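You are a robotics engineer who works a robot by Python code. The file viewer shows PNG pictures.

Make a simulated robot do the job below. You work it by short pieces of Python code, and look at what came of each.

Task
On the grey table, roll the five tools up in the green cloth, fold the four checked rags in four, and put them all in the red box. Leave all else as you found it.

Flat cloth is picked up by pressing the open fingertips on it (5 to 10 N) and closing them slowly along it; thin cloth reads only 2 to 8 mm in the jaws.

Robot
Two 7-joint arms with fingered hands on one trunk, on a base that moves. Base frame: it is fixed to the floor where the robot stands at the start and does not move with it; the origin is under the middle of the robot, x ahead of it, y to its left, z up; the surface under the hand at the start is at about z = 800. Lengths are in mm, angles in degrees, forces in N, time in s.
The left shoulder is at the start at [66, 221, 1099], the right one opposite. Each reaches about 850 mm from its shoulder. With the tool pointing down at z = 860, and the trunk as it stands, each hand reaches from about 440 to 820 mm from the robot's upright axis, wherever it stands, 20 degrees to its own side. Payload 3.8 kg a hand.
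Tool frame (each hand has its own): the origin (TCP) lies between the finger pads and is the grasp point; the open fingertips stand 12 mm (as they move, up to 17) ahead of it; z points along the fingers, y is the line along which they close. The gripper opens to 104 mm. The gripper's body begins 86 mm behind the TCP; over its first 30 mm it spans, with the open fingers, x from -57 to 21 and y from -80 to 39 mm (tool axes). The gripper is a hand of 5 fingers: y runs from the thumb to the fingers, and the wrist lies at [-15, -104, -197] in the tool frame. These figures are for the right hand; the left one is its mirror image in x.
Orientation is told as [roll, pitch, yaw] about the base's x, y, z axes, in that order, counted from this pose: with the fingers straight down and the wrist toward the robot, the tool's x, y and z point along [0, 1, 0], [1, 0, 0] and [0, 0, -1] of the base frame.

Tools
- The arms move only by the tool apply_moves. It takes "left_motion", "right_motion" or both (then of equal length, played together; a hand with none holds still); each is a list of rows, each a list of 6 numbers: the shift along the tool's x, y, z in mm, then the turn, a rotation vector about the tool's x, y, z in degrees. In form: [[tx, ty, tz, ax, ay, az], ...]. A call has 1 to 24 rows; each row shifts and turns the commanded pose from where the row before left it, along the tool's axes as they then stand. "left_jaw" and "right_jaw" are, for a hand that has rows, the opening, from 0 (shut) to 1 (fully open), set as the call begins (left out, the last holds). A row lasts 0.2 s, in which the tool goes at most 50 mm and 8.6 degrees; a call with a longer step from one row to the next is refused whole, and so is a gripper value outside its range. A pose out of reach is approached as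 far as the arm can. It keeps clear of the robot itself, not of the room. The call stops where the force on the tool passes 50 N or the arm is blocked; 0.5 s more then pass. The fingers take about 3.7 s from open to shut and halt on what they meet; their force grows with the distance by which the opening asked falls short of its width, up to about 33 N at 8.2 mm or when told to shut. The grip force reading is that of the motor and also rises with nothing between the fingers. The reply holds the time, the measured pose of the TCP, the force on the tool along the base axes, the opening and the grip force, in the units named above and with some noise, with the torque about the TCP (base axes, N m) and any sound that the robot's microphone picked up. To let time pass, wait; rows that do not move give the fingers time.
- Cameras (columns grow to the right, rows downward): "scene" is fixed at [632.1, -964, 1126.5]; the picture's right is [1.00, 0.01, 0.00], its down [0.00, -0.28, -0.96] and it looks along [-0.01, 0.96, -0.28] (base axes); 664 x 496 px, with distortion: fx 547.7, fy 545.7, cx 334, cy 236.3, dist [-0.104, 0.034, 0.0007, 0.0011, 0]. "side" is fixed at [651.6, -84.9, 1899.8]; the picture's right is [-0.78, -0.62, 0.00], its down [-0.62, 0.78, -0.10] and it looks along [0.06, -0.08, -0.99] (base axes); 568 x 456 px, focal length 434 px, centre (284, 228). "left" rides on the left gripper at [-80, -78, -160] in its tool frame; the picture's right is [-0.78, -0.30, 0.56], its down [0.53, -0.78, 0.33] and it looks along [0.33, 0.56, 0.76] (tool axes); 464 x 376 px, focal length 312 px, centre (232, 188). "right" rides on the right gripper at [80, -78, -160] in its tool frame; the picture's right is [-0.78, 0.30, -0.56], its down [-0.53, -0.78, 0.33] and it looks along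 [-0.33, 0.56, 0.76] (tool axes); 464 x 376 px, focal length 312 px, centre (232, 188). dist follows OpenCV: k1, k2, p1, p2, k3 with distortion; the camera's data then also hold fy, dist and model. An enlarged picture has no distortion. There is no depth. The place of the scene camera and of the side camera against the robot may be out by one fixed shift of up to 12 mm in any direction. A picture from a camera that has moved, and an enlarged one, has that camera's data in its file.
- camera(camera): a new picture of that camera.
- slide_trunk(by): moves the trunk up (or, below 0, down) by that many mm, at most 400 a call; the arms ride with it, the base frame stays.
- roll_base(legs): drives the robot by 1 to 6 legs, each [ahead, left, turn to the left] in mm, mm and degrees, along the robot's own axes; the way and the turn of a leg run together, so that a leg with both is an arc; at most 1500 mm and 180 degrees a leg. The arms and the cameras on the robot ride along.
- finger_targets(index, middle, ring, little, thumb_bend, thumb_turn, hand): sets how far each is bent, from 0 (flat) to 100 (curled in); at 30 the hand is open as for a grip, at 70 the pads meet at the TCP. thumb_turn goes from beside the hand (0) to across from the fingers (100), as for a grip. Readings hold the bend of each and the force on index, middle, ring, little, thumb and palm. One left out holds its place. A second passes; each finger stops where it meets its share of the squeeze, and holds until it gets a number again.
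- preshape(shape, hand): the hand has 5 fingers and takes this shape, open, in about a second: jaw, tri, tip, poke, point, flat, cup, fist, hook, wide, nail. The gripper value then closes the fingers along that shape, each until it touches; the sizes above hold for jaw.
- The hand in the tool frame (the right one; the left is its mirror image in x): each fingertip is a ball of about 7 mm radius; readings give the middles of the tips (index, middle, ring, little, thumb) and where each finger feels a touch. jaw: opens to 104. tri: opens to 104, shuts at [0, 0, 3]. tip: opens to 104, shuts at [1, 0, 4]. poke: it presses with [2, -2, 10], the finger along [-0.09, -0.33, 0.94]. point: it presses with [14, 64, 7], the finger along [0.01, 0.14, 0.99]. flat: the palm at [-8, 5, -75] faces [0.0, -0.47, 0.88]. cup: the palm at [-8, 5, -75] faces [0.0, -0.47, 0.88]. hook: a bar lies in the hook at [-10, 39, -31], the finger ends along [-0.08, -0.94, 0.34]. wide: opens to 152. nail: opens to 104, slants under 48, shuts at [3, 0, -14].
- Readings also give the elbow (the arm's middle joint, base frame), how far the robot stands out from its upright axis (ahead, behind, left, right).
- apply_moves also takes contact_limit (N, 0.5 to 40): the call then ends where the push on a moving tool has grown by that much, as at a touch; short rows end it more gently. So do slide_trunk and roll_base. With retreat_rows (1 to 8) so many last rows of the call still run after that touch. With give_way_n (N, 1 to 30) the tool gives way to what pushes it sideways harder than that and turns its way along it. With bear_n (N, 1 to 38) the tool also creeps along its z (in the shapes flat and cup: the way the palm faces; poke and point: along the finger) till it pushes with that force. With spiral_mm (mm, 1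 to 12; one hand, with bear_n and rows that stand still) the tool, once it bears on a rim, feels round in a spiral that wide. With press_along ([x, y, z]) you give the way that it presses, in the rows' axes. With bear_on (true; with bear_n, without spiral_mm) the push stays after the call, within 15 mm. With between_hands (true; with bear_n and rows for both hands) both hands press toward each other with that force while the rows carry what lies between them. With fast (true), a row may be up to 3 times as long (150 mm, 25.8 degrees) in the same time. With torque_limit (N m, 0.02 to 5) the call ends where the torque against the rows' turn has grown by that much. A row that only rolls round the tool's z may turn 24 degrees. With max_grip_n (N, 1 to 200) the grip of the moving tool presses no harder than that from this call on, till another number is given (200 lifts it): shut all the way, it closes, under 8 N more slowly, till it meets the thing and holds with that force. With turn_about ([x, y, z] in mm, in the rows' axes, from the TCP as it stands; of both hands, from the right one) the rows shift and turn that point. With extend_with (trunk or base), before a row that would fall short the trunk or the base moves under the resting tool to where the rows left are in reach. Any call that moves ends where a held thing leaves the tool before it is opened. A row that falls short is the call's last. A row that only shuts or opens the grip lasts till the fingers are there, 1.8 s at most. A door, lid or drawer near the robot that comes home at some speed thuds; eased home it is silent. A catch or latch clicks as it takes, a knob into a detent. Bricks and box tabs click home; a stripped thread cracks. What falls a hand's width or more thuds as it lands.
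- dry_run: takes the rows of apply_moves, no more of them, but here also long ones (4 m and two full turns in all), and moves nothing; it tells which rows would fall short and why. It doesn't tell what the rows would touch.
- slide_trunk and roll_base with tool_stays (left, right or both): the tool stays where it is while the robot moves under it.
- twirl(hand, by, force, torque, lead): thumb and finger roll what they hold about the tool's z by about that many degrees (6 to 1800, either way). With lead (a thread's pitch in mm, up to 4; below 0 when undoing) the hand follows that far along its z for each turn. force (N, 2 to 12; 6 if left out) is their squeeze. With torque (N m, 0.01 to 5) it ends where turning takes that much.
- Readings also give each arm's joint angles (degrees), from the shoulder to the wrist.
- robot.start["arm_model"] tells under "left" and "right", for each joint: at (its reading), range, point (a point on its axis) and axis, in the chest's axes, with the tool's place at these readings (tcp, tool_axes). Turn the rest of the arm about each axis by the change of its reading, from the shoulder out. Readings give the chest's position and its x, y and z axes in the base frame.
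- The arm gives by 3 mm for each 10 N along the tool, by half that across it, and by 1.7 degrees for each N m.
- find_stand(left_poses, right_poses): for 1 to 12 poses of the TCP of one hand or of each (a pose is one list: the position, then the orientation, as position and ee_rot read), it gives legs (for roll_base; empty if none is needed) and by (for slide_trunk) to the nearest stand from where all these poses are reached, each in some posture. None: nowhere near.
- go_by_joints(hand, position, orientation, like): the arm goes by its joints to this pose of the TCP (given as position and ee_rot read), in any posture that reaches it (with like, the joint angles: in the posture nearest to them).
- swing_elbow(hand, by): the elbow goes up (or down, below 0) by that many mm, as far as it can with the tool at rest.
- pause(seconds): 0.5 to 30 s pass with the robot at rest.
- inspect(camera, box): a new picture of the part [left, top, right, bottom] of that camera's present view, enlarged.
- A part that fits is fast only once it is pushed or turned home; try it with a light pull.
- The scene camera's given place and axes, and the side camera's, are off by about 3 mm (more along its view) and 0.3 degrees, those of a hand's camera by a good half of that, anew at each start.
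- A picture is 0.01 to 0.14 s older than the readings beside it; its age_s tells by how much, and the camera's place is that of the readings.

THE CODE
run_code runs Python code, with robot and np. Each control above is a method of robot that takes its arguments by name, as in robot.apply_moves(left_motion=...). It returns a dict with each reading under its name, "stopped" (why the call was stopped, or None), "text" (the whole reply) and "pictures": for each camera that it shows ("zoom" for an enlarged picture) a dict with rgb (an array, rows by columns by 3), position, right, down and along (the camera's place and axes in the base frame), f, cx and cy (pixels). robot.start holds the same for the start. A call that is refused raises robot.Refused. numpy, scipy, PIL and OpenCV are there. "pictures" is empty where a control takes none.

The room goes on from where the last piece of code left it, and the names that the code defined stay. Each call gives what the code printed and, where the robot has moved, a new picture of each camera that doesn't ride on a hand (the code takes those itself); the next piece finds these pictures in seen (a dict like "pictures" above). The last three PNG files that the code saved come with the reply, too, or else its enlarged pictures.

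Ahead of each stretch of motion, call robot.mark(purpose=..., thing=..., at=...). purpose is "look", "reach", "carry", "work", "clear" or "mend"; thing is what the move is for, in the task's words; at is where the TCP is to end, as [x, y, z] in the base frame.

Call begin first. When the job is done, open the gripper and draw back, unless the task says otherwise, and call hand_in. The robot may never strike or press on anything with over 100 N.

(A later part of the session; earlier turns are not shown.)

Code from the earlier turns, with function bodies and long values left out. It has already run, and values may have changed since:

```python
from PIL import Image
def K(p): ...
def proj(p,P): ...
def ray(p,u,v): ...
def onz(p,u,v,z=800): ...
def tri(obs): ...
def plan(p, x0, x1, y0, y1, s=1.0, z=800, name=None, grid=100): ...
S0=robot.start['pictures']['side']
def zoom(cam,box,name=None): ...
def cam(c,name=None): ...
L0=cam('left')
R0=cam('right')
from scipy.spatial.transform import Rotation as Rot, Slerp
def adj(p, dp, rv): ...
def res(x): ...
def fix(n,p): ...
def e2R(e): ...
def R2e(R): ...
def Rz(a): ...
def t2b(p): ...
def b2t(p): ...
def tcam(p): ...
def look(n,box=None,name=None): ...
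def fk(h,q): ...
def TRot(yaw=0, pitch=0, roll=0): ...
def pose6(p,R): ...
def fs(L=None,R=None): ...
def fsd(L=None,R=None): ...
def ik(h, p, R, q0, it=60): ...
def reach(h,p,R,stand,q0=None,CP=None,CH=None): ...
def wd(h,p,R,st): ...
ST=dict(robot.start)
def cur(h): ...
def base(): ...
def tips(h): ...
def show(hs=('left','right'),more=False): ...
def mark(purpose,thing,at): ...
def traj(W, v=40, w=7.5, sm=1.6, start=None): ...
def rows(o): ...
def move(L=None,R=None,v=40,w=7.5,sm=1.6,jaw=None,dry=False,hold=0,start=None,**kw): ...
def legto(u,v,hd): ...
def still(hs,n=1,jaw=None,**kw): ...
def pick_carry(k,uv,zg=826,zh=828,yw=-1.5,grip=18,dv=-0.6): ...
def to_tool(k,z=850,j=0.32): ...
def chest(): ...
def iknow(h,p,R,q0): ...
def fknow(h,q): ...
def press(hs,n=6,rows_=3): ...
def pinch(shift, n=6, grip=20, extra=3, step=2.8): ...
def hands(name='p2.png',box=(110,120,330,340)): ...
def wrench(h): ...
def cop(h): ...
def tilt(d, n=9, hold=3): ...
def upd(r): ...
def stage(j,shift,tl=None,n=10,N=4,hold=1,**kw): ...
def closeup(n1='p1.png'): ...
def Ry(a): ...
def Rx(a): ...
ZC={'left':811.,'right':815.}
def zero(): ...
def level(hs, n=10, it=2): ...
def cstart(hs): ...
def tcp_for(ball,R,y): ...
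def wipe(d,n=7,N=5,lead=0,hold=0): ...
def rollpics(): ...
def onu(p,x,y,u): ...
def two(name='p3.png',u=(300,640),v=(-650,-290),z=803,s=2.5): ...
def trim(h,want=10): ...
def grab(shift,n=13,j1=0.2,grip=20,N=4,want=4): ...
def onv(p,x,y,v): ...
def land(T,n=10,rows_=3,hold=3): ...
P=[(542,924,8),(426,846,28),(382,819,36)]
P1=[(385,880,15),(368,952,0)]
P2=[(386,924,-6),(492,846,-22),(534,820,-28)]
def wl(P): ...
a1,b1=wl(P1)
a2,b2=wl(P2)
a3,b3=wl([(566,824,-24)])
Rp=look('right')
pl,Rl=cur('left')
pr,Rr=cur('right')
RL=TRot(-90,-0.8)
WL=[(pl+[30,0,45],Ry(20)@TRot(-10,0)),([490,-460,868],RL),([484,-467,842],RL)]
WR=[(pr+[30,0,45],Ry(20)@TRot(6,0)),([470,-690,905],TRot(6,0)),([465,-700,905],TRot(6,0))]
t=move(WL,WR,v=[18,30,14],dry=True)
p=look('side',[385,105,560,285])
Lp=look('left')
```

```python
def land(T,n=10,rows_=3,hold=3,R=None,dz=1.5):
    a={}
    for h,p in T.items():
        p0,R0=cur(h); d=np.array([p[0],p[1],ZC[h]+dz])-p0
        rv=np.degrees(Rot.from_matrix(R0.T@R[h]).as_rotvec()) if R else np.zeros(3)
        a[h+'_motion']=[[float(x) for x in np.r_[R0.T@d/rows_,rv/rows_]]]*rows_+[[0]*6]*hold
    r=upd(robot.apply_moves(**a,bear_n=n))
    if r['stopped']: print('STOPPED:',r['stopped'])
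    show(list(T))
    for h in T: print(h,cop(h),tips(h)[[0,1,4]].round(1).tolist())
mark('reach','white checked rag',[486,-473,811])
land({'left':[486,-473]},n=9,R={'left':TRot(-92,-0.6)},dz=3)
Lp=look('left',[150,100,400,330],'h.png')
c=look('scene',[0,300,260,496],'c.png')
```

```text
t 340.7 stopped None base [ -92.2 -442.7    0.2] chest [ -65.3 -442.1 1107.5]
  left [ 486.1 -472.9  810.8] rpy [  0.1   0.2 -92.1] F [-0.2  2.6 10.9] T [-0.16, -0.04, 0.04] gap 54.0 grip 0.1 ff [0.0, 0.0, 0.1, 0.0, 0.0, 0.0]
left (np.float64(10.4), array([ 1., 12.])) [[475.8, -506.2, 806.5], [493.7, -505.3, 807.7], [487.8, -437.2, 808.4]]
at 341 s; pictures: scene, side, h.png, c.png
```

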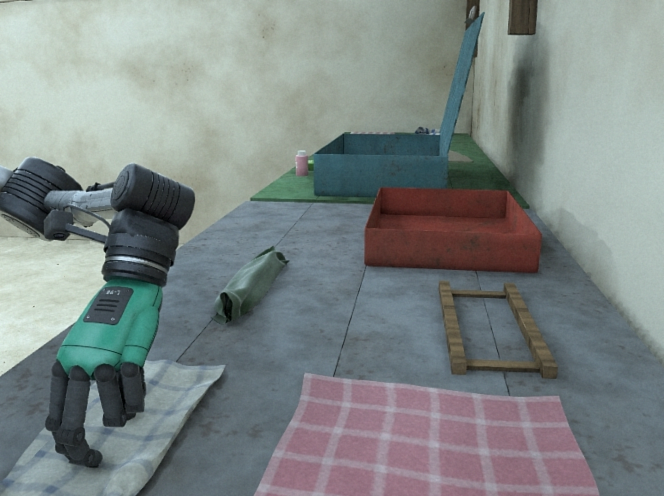

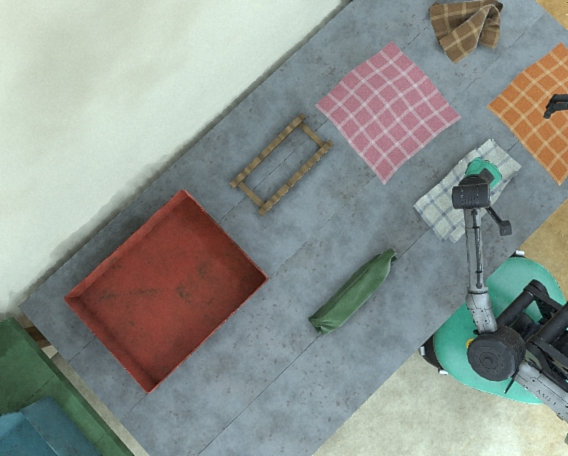

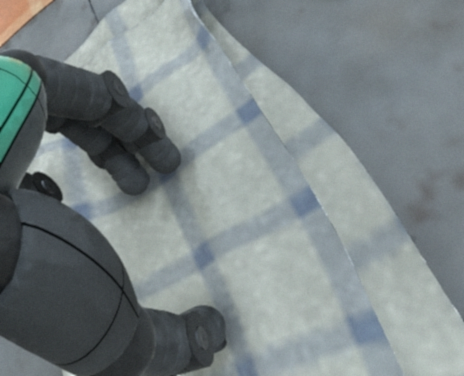

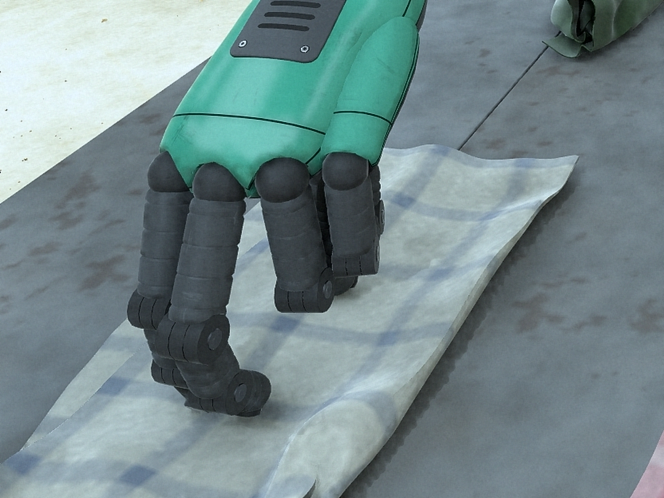

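```python
h='left'
mark('work','white checked rag',[486,-473,860])
d={h:trim(h,4)}
stage(0.22,{h:[0,0,0]},d,n=11,N=4,hold=0)
a=look('left',[150,100,400,330]); a2=look('scene',[0,300,260,496])
stage(0,{h:[0,0,0]},n=7,N=2,hold=2,max_grip_n=20)
b=look('left',[150,100,400,330]); b2=look('scene',[0,300,260,496])
Image.fromarray(np.hstack([a['rgb'],b['rgb']])).save('h.png')
Image.fromarray(np.hstack([a2['rgb'],b2['rgb']])).save('c0.png')
pl=cur('left')[0]
move([(pl+[0,0,55],None)],v=14,start=cstart([h]))
show()
c=look('scene',[0,280,300,496],'c.png')
```

```text
press left 10.4 [ 1. 12.] z 810.8 ff [0.0, 0.0, 0.1, 0.0, 0.0, 0.0] trim 0.14
t 342.0 stopped None base [ -92.2 -442.7    0.2] chest [ -64.8 -442.6 1107.5]
  left [ 486.1 -473.9  809.6] rpy [ -0.1   0.3 -92.1] F [ 0.4 -0.7  7.3] T [-0.09, 0.02, 0.04] gap 17.3 grip 7.3 ff [0.0, 0.0, 0.0, 0.0, 0.0, 0.0]
left (np.float64(6.8), array([-7., 10.])) None [[-7.9, 10.8, 1.6], [9.4, 11.2, 2.3], [-2.2, -4.7, -2.1]]
t 343.4 stopped None base [ -92.2 -442.7    0.2] chest [ -65.  -442.5 1107.5]
  left [ 486.  -473.8  810.3] rpy [ -0.1   0.4 -92.1] F [0.4 0.2 8.4] T [-0.03, 0.01, 0.01] gap 9.1 grip 20.2 ff [0.0, 0.0, 0.0, 0.1, 0.0, 0.1]
left (np.float64(7.9), array([-5.,  1.])) None [[-7.9, 9.4, 2.1], [9.5, 8.0, 3.0], [-2.6, -6.3, -0.5]]
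t 345.0 stopped None base [ -92.2 -442.7    0.2] chest [ -64.2 -442.5 1107.6]
  left [ 486.9 -473.1  867.6] rpy [  0.    0.4 -92.1] F [-0.4  0.6  0.1] T [-0.07, -0.06, 0.05] gap 5.6 grip 19.8 ff [0.1, 0.1, 0.0, 0.1, 0.1, 0.0]
  right [ 465.5 -701.   904.6] rpy [ 0.1 -0.3  6.1] F [-1.1  0.6 -0.6] T [-0.06, -0.18, -0.07] gap 52.6 grip 0.1 ff [0.1, 0.0, 0.0, 0.0, 0.0, 0.0]
at 345 s; pictures: scene, side, h.png, c0.png, c.png
```

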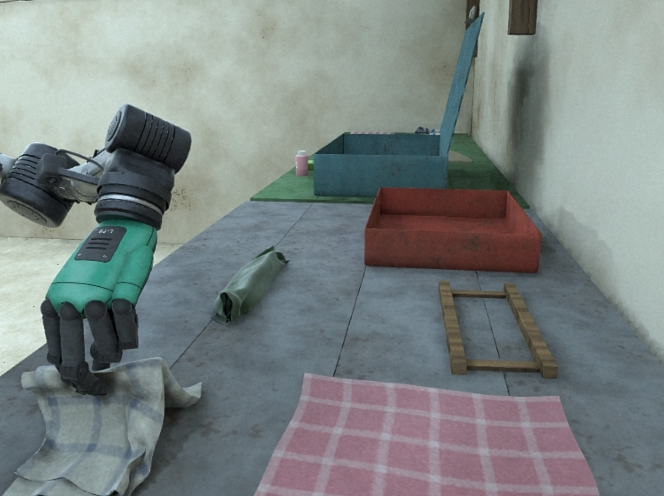

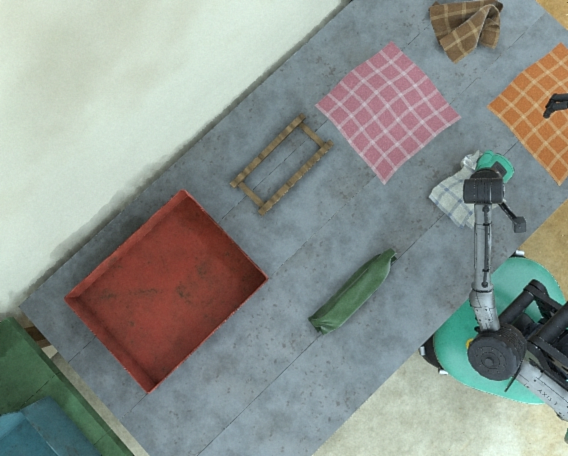

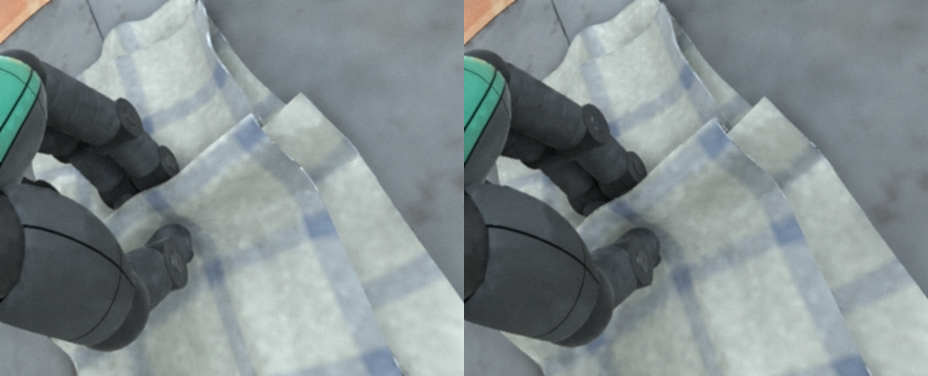

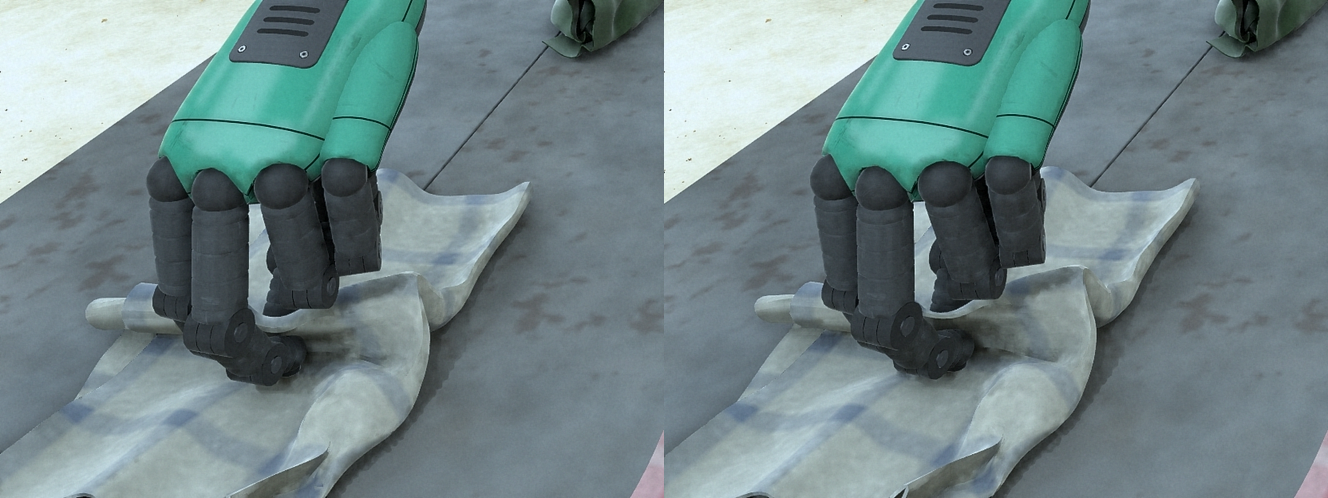

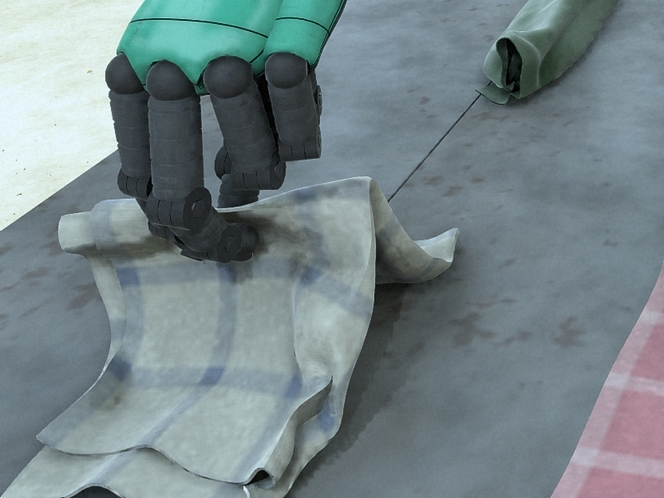

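```python
WL=[([495,-465,950],TRot(-80,0)),([556,-420,962],TRot(0,4))]
t=move(WL,dry=True,v=22,w=6.5)
if 'every row' in t:
    mark('work','white checked rag',WL[-1][0])
    move(WL,v=22,w=6.5,sm=2.5,hold=1)
show()
c=look('scene',[80,210,300,450],'c.png')
Lp=look('left',[150,100,400,330],'h.png')
p=look('side',[385,105,560,285],'w0p.png')
```

```text
18 rows: ['every row is in reach']
t 349.6 stopped None base [ -92.2 -442.7    0.2] chest [ -63.8 -442.6 1106.9]
  left [ 555.7 -420.6  961.2] rpy [ 0.3 -3.9 -0.2] F [-0.4  0.5  0.3] T [-0.07, -0.01, -0.04] gap 4.7 grip 20.3 ff [0.1, 0.1, 0.1, 0.0, 0.0, 0.0]
  right [ 465.5 -701.   904.4] rpy [ 0.1 -0.3  6.1] F [-1.   0.6 -0.6] T [-0.06, -0.17, -0.06] gap 52.6 grip 0.0 ff [0.0, 0.1, 0.1, 0.1, 0.1, 0.1]
at 350 s; pictures: scene, side, c.png, h.png, w0p.png
```

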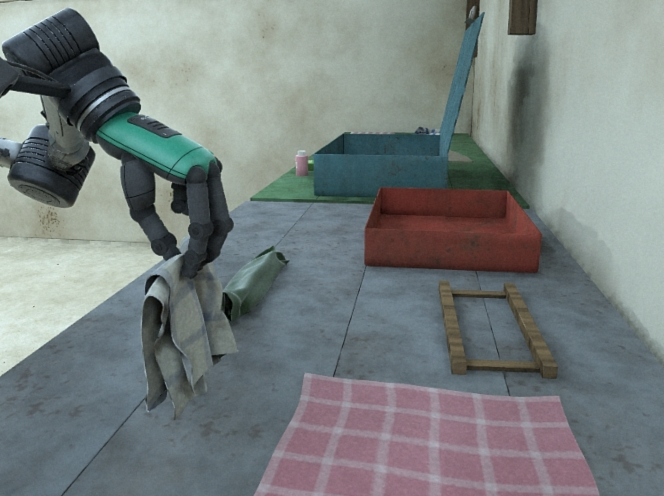

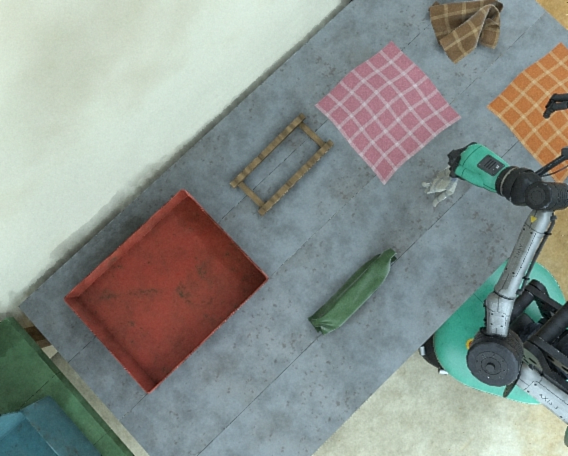

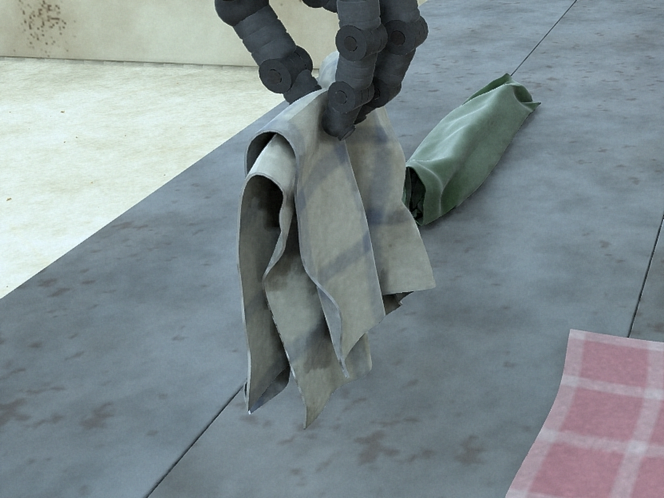

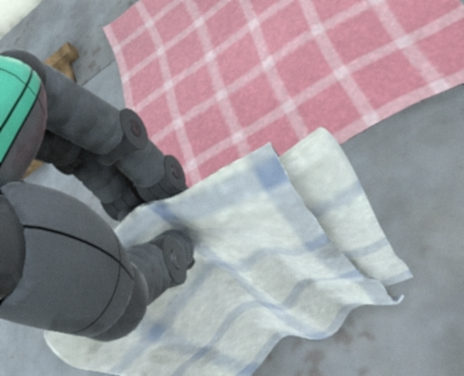

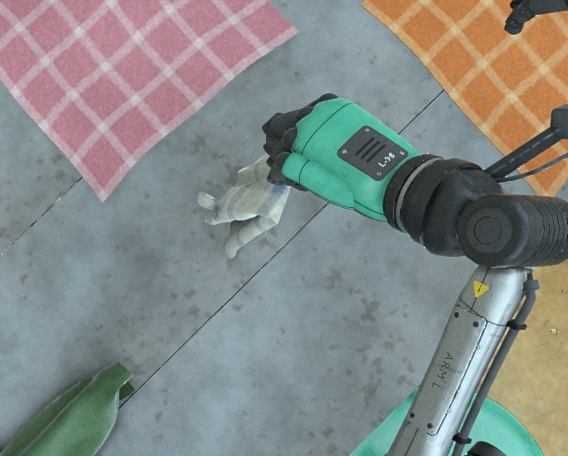

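```python
WL=[([545,-420,932],TRot(0,8)),([425,-420,848],TRot(0,28)),([380,-420,820],TRot(0,36))]
mark('work','white checked rag',WL[-1][0])
move(WL,v=[20,22,14],sm=2)
show()
c=look('scene',[0,310,220,470],'c.png')
Lp=look('left',[100,40,420,330],'h.png')
p=look('side',[420,160,520,260]); plan(p,330,550,-530,-310,4,z=806,name='w0p.png',grid=20)
```

```text
t 353.4 stopped None base [ -92.2 -442.7    0.2] chest [ -64.1 -442.6 1107.2]
  left [ 379.  -419.9  819.9] rpy [  0.1 -35.7   0.3] F [-1.2  1.   1. ] T [-0.07, 0.05, -0.1] gap 4.8 grip 20.6 ff [0.1, 0.0, 0.0, 0.0, 0.0, 0.1]
  right [ 465.4 -700.9  904.6] rpy [ 0.1 -0.3  6.1] F [-0.9 -0.3 -0.5] T [0.05, -0.13, -0.01] gap 52.6 grip 0.0 ff [0.0, 0.0, 0.0, 0.0, 0.0, 0.0]
at 353 s; pictures: scene, side, c.png, h.png, w0p.png
```

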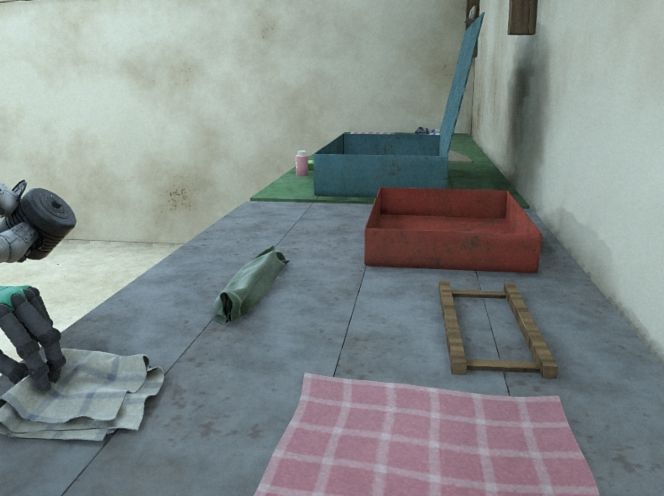

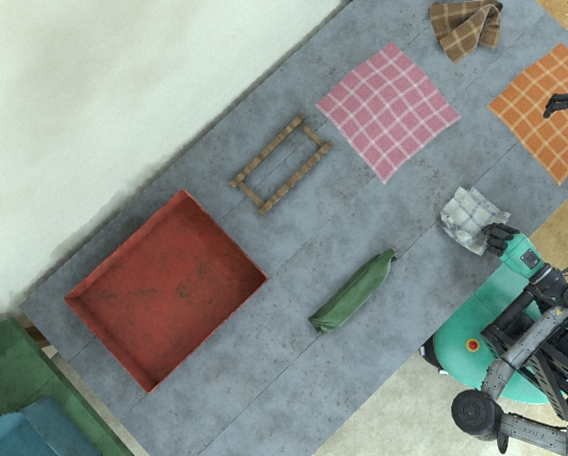

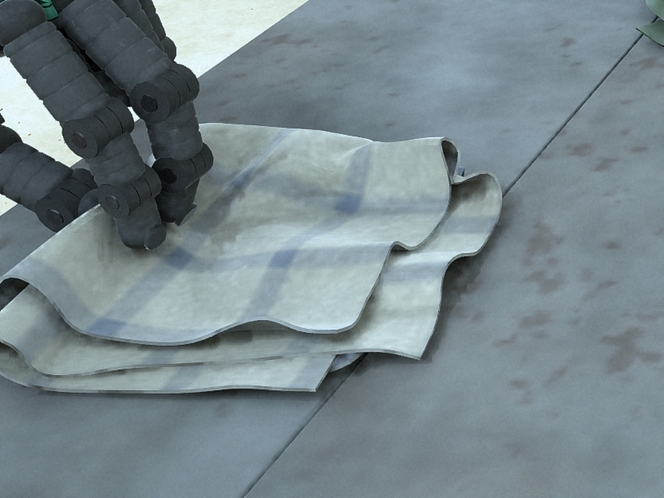

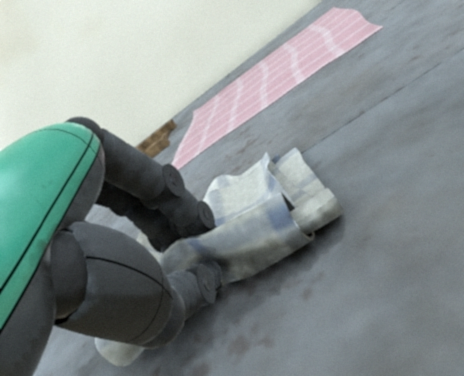

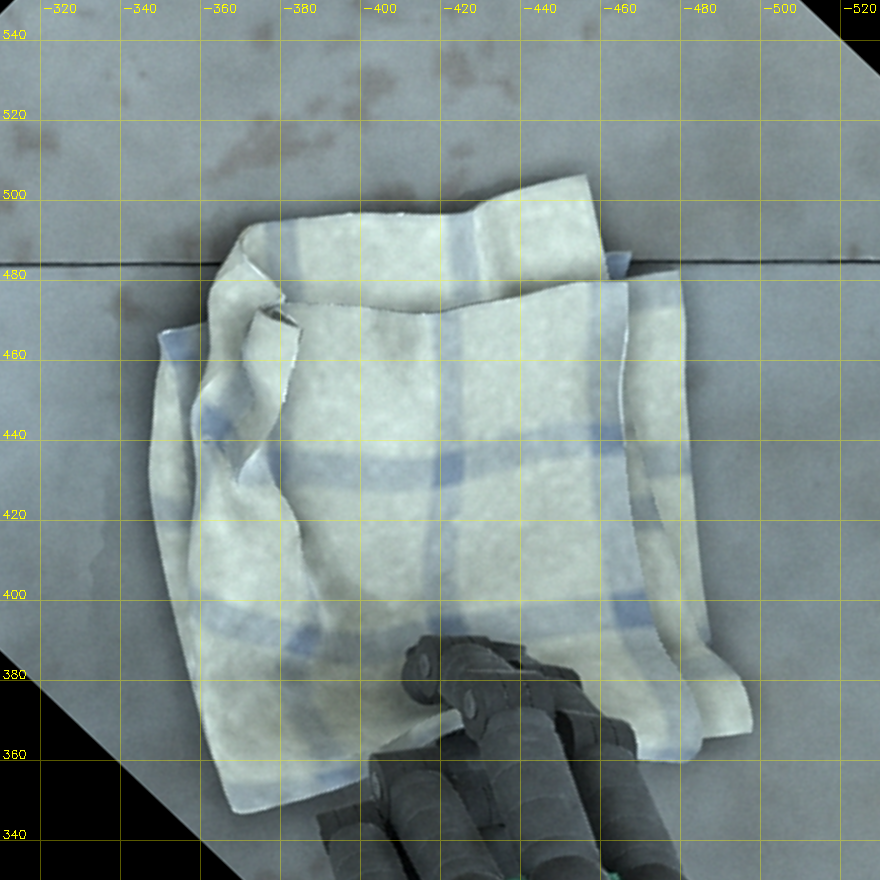

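```python
pl,Rl=cur('left')
mark('clear','white checked rag',[440,-365,905])
WL=[(pl+[-4,0,8],None),(pl+[-36,0,10],TRot(0,32))]
t=move(WL+[(pl+[-44,5,60],TRot(0,18))],dry=True,v=10)
if 'every row' in t:
    move(WL,v=[3,10],sm=1,jaw=0.34)
    move([(pl+[-44,5,65],TRot(0,16)),([440,-365,905],TRot(-6,0))],v=[18,28],jaw=0.5)
show()
c=look('scene',[0,310,220,470],'c.png')
p=look('side',[420,160,520,260]); plan(p,330,550,-530,-310,3,z=808,name='w0p.png',grid=20)
p=look('side',[440,0,568,200]); plan(p,280,680,-980,-620,2.2,z=803,name='o.png',grid=50)
```

```text
11 rows: ['every row is in reach']
t 357.8 stopped None base [ -92.2 -442.7    0.2] chest [ -64.  -442.6 1107. ]
  left [ 439.5 -365.4  906.5] rpy [-0.1 -0.4 -6.1] F [-0.4  0.2  0.5] T [-0.03, -0.02, 0.0] gap 51.4 grip 0.1 ff [0.1, 0.1, 0.0, 0.0, 0.0, 0.1]
  right [ 465.4 -701.   904.5] rpy [ 0.1 -0.3  6.1] F [-0.9 -0.3 -0.5] T [0.05, -0.13, 0.0] gap 52.6 grip 0.0 ff [0.0, 0.0, 0.1, 0.0, 0.0, 0.0]
at 358 s; pictures: scene, side, c.png, w0p.png, o.png
```

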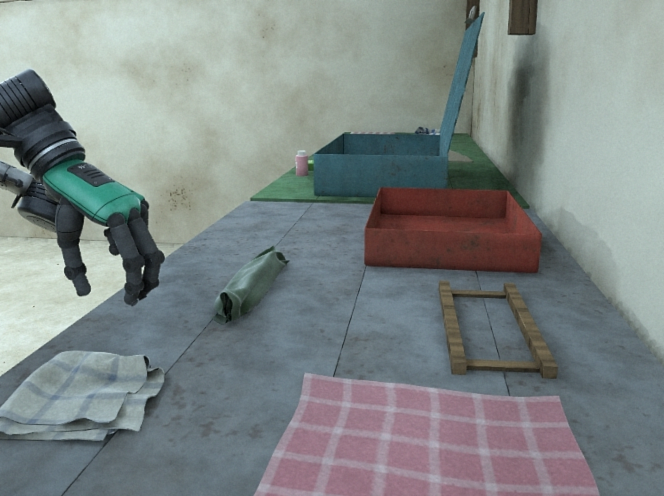

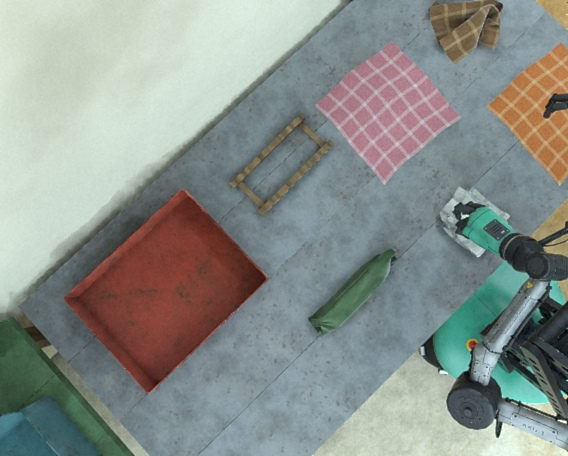

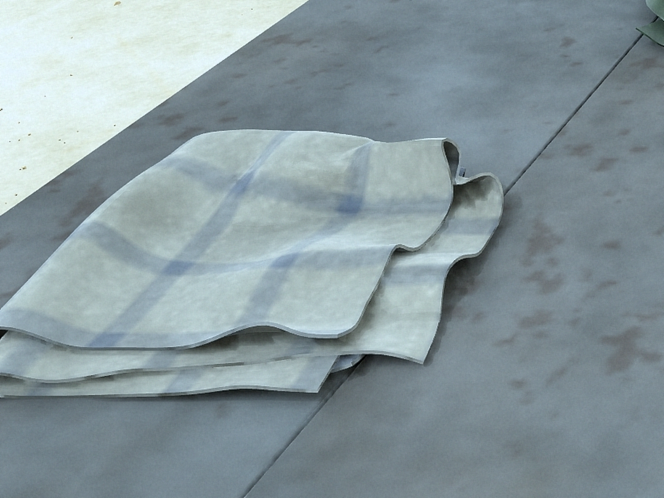

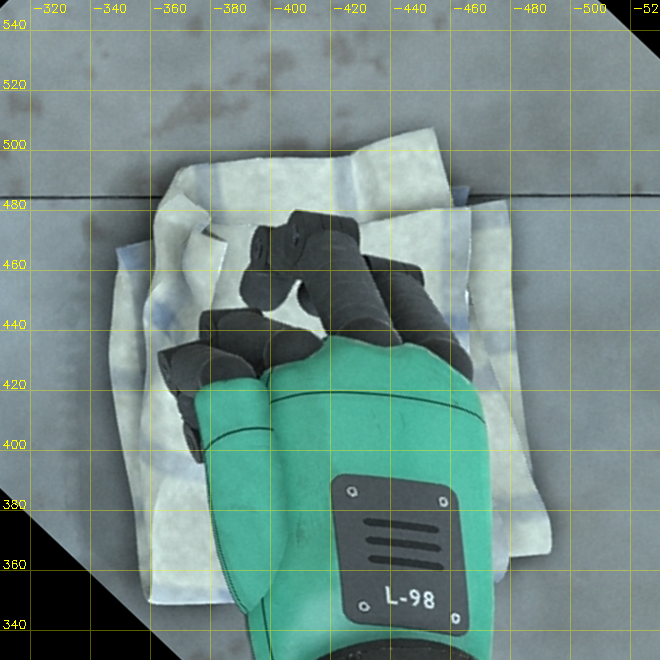

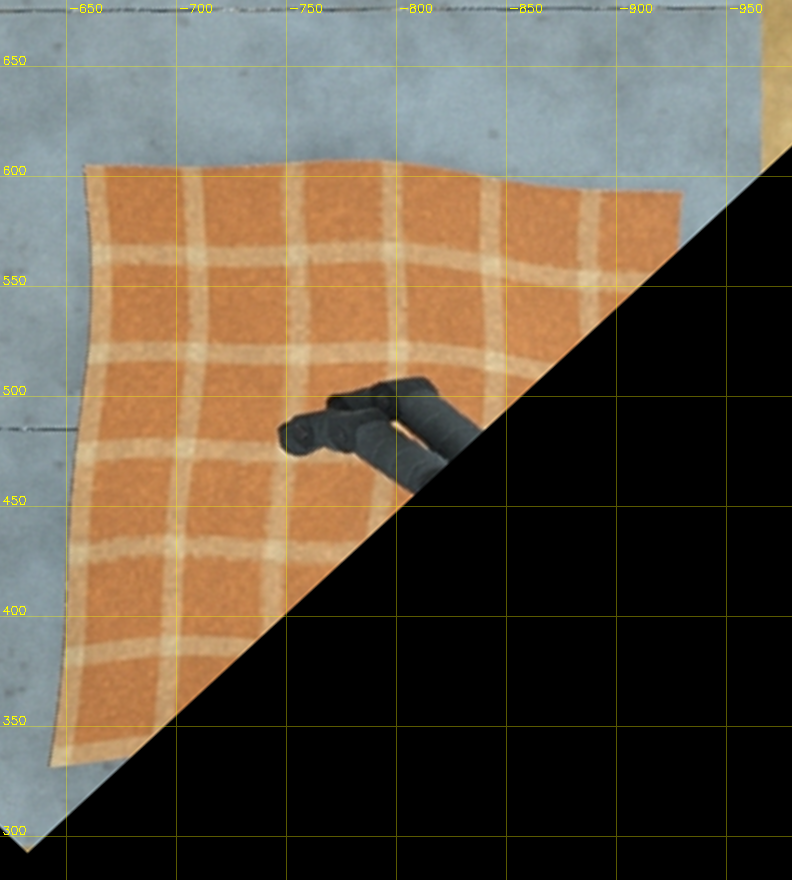

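```python
Lp=look('left');Rp=look('right')
Image.fromarray(np.hstack([Lp['rgb'],Rp['rgb']])).resize((1856,752),Image.LANCZOS).save('h.png')
sd=look('side')
plan(sd,-300,500,-900,0,1.0,z=280,name='b.png',grid=100)
print(ST['stands out'])
import os; print(sorted(os.listdir('.')))
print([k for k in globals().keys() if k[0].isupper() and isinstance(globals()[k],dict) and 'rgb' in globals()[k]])
```

```text
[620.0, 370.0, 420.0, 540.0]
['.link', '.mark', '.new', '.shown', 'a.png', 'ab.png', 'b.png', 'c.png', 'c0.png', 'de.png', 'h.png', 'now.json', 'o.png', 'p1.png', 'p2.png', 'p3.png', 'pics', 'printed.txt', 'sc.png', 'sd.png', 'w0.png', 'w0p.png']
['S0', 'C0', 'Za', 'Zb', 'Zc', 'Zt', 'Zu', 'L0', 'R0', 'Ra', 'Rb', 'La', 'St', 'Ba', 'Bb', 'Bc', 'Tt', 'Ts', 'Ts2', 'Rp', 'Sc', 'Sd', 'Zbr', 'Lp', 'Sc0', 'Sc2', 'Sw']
at 358 s; pictures: h.png, b.png
```

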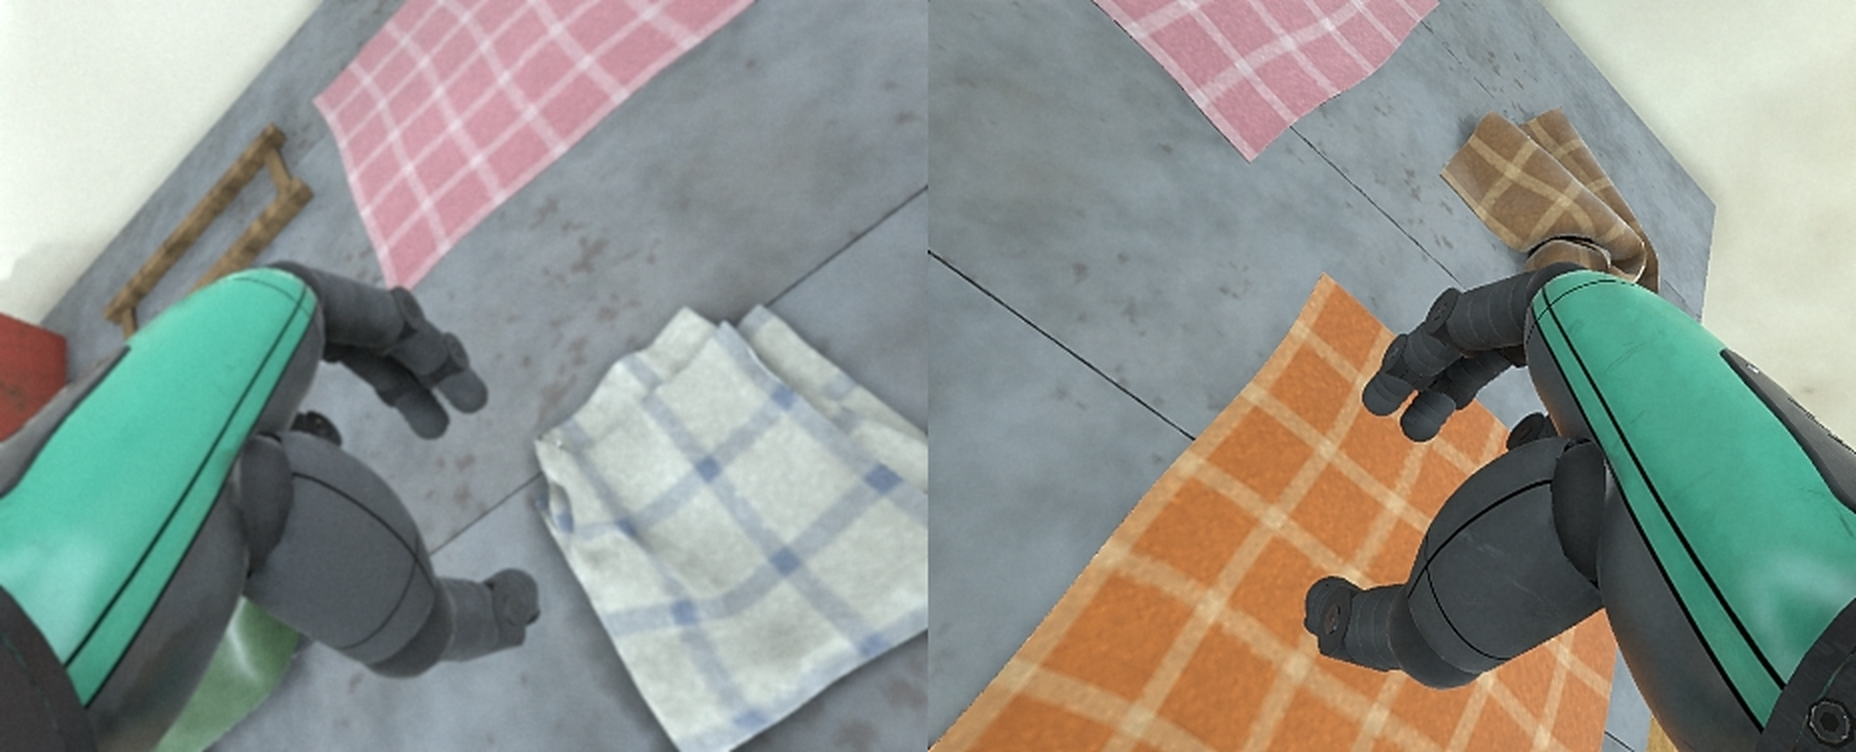

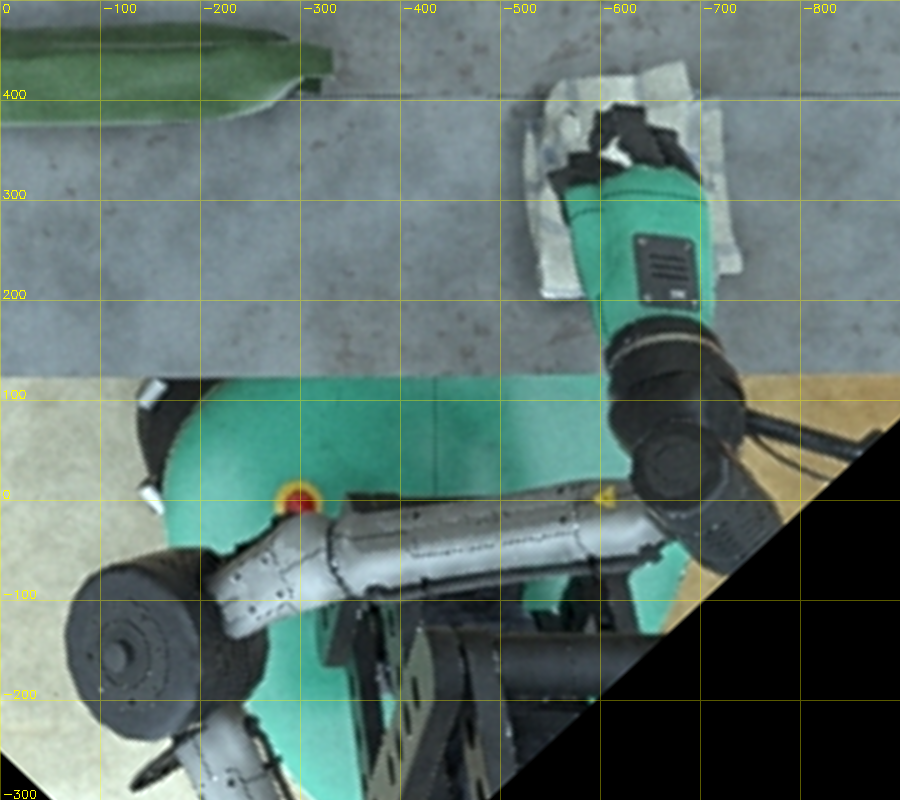

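```python
fs=sorted(os.listdir('pics')); print(len(fs),fs[:12],fs[-6:])
Image.fromarray(np.hstack([L0['rgb'],R0['rgb']])).resize((1856,752),Image.LANCZOS).save('h.png')
Image.fromarray(S0['rgb']).save('a.png')
```

```text
1052 ['000_left.json', '000_left.png', '000_right.json', '000_right.png', '000_scene.json', '000_scene.png', '000_side.json', '000_side.png', '001_scene.json', '001_scene.png', '001_side.json', '001_side.png'] ['634_left.json', '634_left.png', '635_right.json', '635_right.png', '636_side.json', '636_side.png']
at 358 s; pictures: h.png, a.png
```

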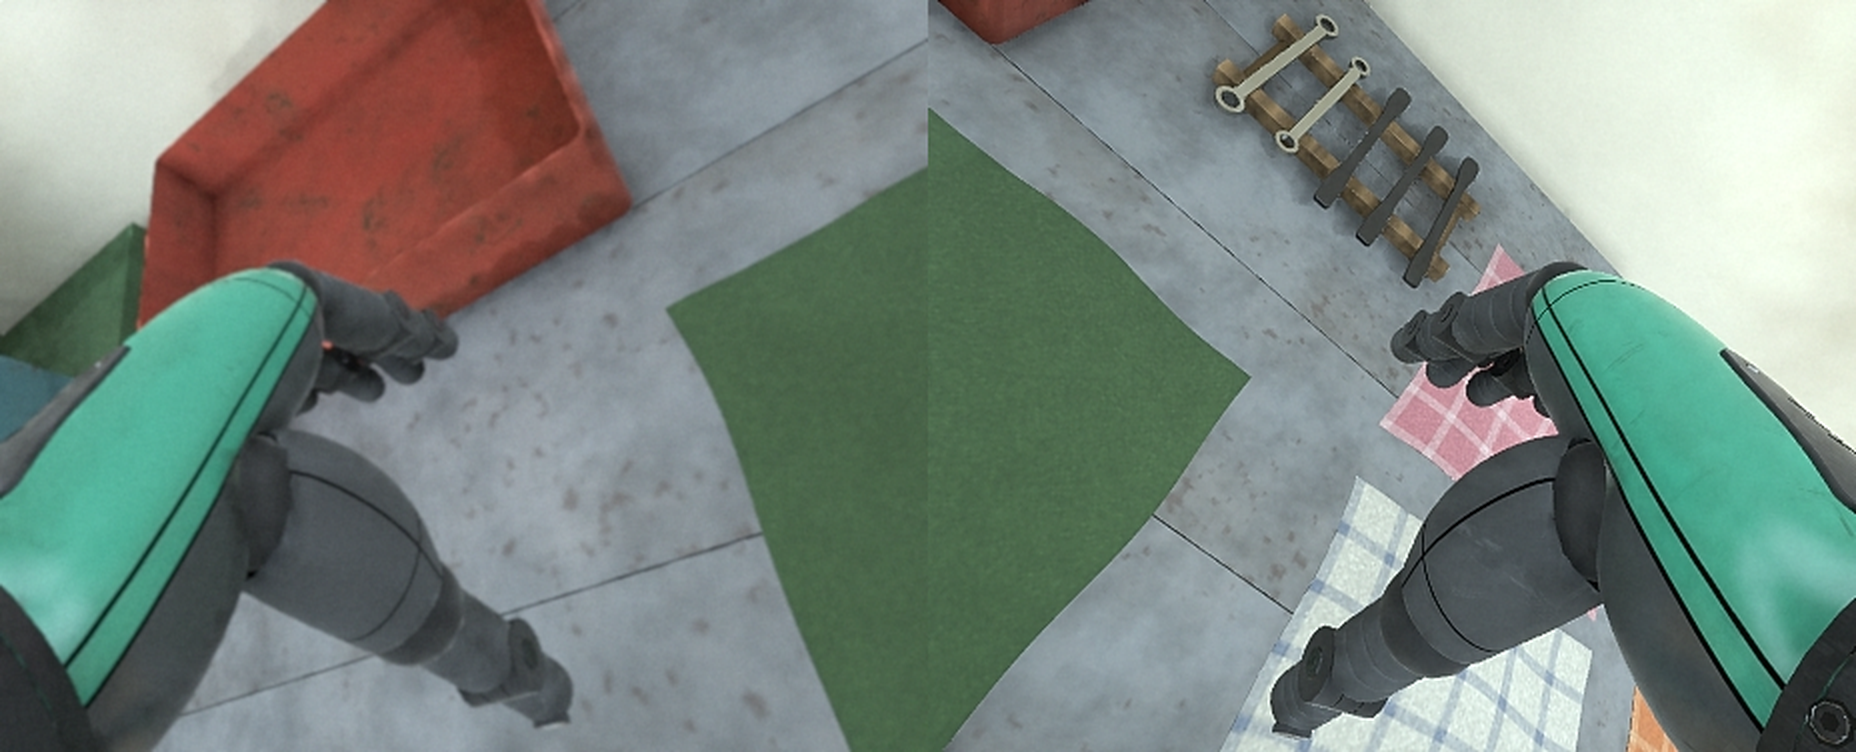

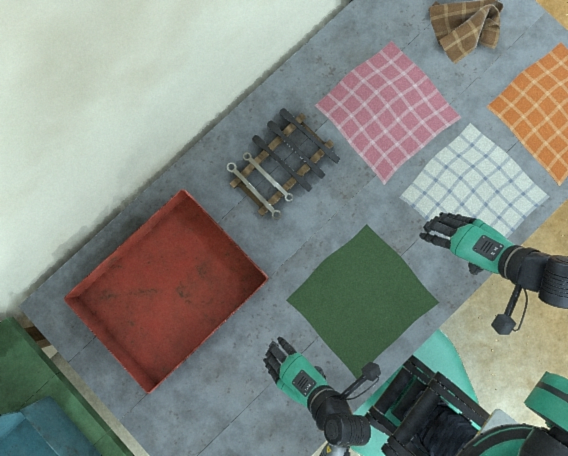

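```python
mark('reach','orange checked rag',[470,-685,840])
r=upd(robot.roll_base(legs=[legto(-92,-700,0)])); print(r['stopped']); show()
RL=TRot(-5,-0.7); RRt=TRot(5,0.0)
WL=[([470,-686,842],RL)]; WR=[([458,-888,846],RRt)]
t=move(WL,WR,v=25,dry=True)
if 'every row' in t and not r['stopped']:
    move(WL,WR,v=25,jaw=0.5)
zero();show()
two('p3.png',u=(300,630),v=(-950,-620))
Lp=look('left');Rp=look('right')
Image.fromarray(np.hstack([Lp['rgb'],Rp['rgb']])).save('h.png')
```

```text
None
t 360.4 stopped None base [ -87.7 -698.1   -0.2] chest [ -63.  -699.2 1107. ]
  left [ 441.7 -626.4  906.1] rpy [-0.2 -0.4 -6.5] F [-0.3  0.4  0.3] T [-0.06, -0.02, -0.02] gap 51.4 grip 0.1 ff [0.0, 0.0, 0.0, 0.0, 0.1, 0.1]
  right [ 464.4 -961.9  904.6] rpy [ 0.1 -0.3  5.7] F [-0.8  0.3 -0.7] T [-0.02, -0.16, -0.03] gap 52.6 grip 0.1 ff [0.1, 0.1, 0.0, 0.0, 0.0, 0.0]
6 rows: ['every row is in reach']
t 362.0 stopped None base [ -87.7 -698.    -0.2] chest [ -63.1 -699.5 1107. ]
  left [ 469.5 -687.1  841.4] rpy [-0.   0.7 -5. ] F [-0.1  0.5  0.7] T [-0.07, 0.04, -0.03] gap 51.4 grip 0.0 ff [0.1, 0.0, 0.0, 0.1, 0.0, 0.0]
  right [ 458.3 -888.3  845.7] rpy [ 0.  -0.2  5.1] F [-0.5  0.1 -0.3] T [-0.01, -0.08, -0.01] gap 51.7 grip 0.0 ff [0.0, 0.1, 0.0, 0.0, 0.0, 0.0]
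at 362 s; pictures: scene, side, p3.png, h.png
```

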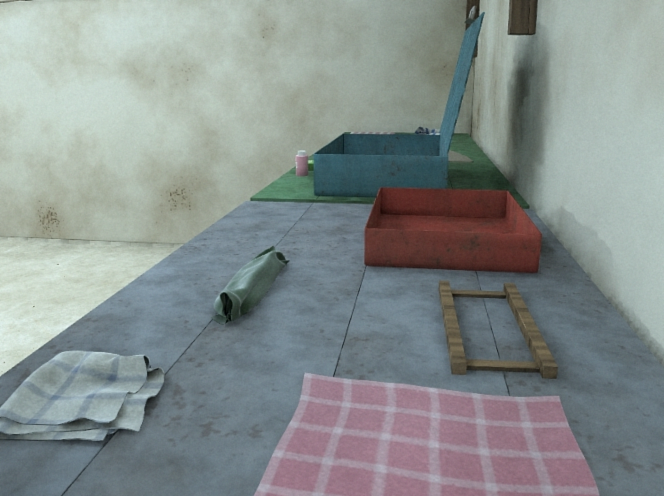

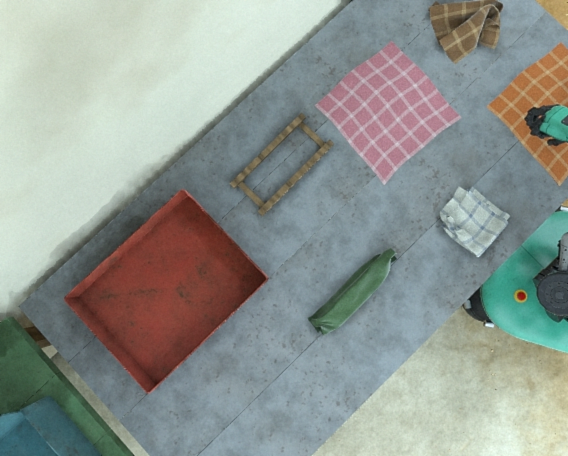

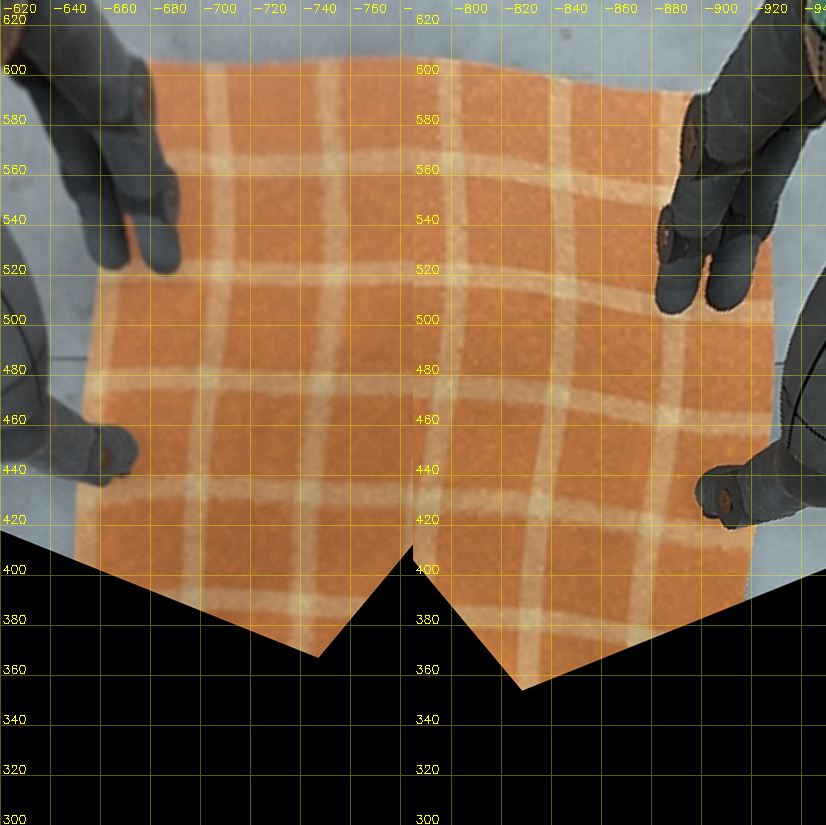

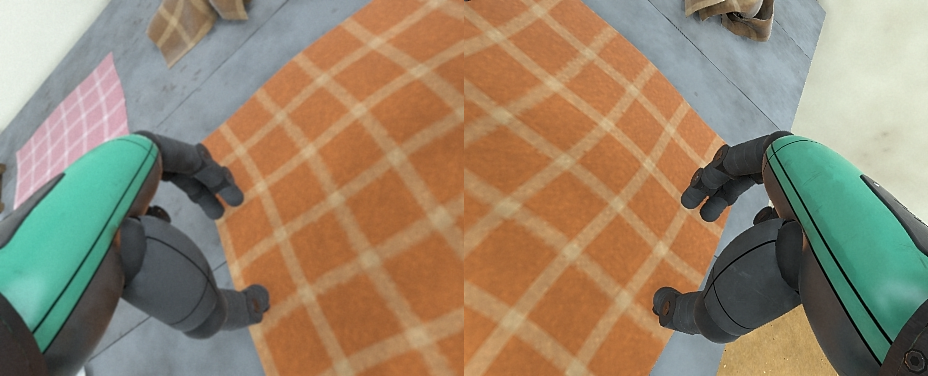

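```python
mark('reach','orange checked rag',[471,-688,811])
land({'left':[471,-688],'right':[455,-892]},n=9,R={'left':TRot(-8.5,-0.7),'right':TRot(-0.5,-0.2)})
two('p3.png',u=(380,630),v=(-950,-620))
```

```text
t 363.8 stopped None base [ -87.7 -698.    -0.2] chest [ -65.5 -699.3 1106.9]
  left [ 470.9 -687.2  810. ] rpy [-0.1  0.  -8.4] F [-0.3  1.1 11.9] T [-0.05, -0.08, 0.02] gap 51.1 grip 0.1 ff [0.0, 0.0, 0.1, 0.0, 0.1, 0.0]
  right [ 455.2 -890.4  814.3] rpy [ 0.3 -0.3 -0.7] F [-0.2  0.3 12.1] T [0.05, -0.21, 0.09] gap 51.1 grip 0.0 ff [0.1, 0.0, 0.0, 0.0, 0.1, 0.1]
left (np.float64(11.2), array([ 3., 10.])) [[501.5, -700.5, 806.3], [503.9, -682.8, 805.6], [437.3, -682.3, 806.9]]
right (np.float64(12.4), array([ 5., 11.])) [[488.1, -882.0, 810.1], [488.5, -900.1, 809.7], [422.9, -890.9, 810.4]]
at 364 s; pictures: scene, side, p3.png
```

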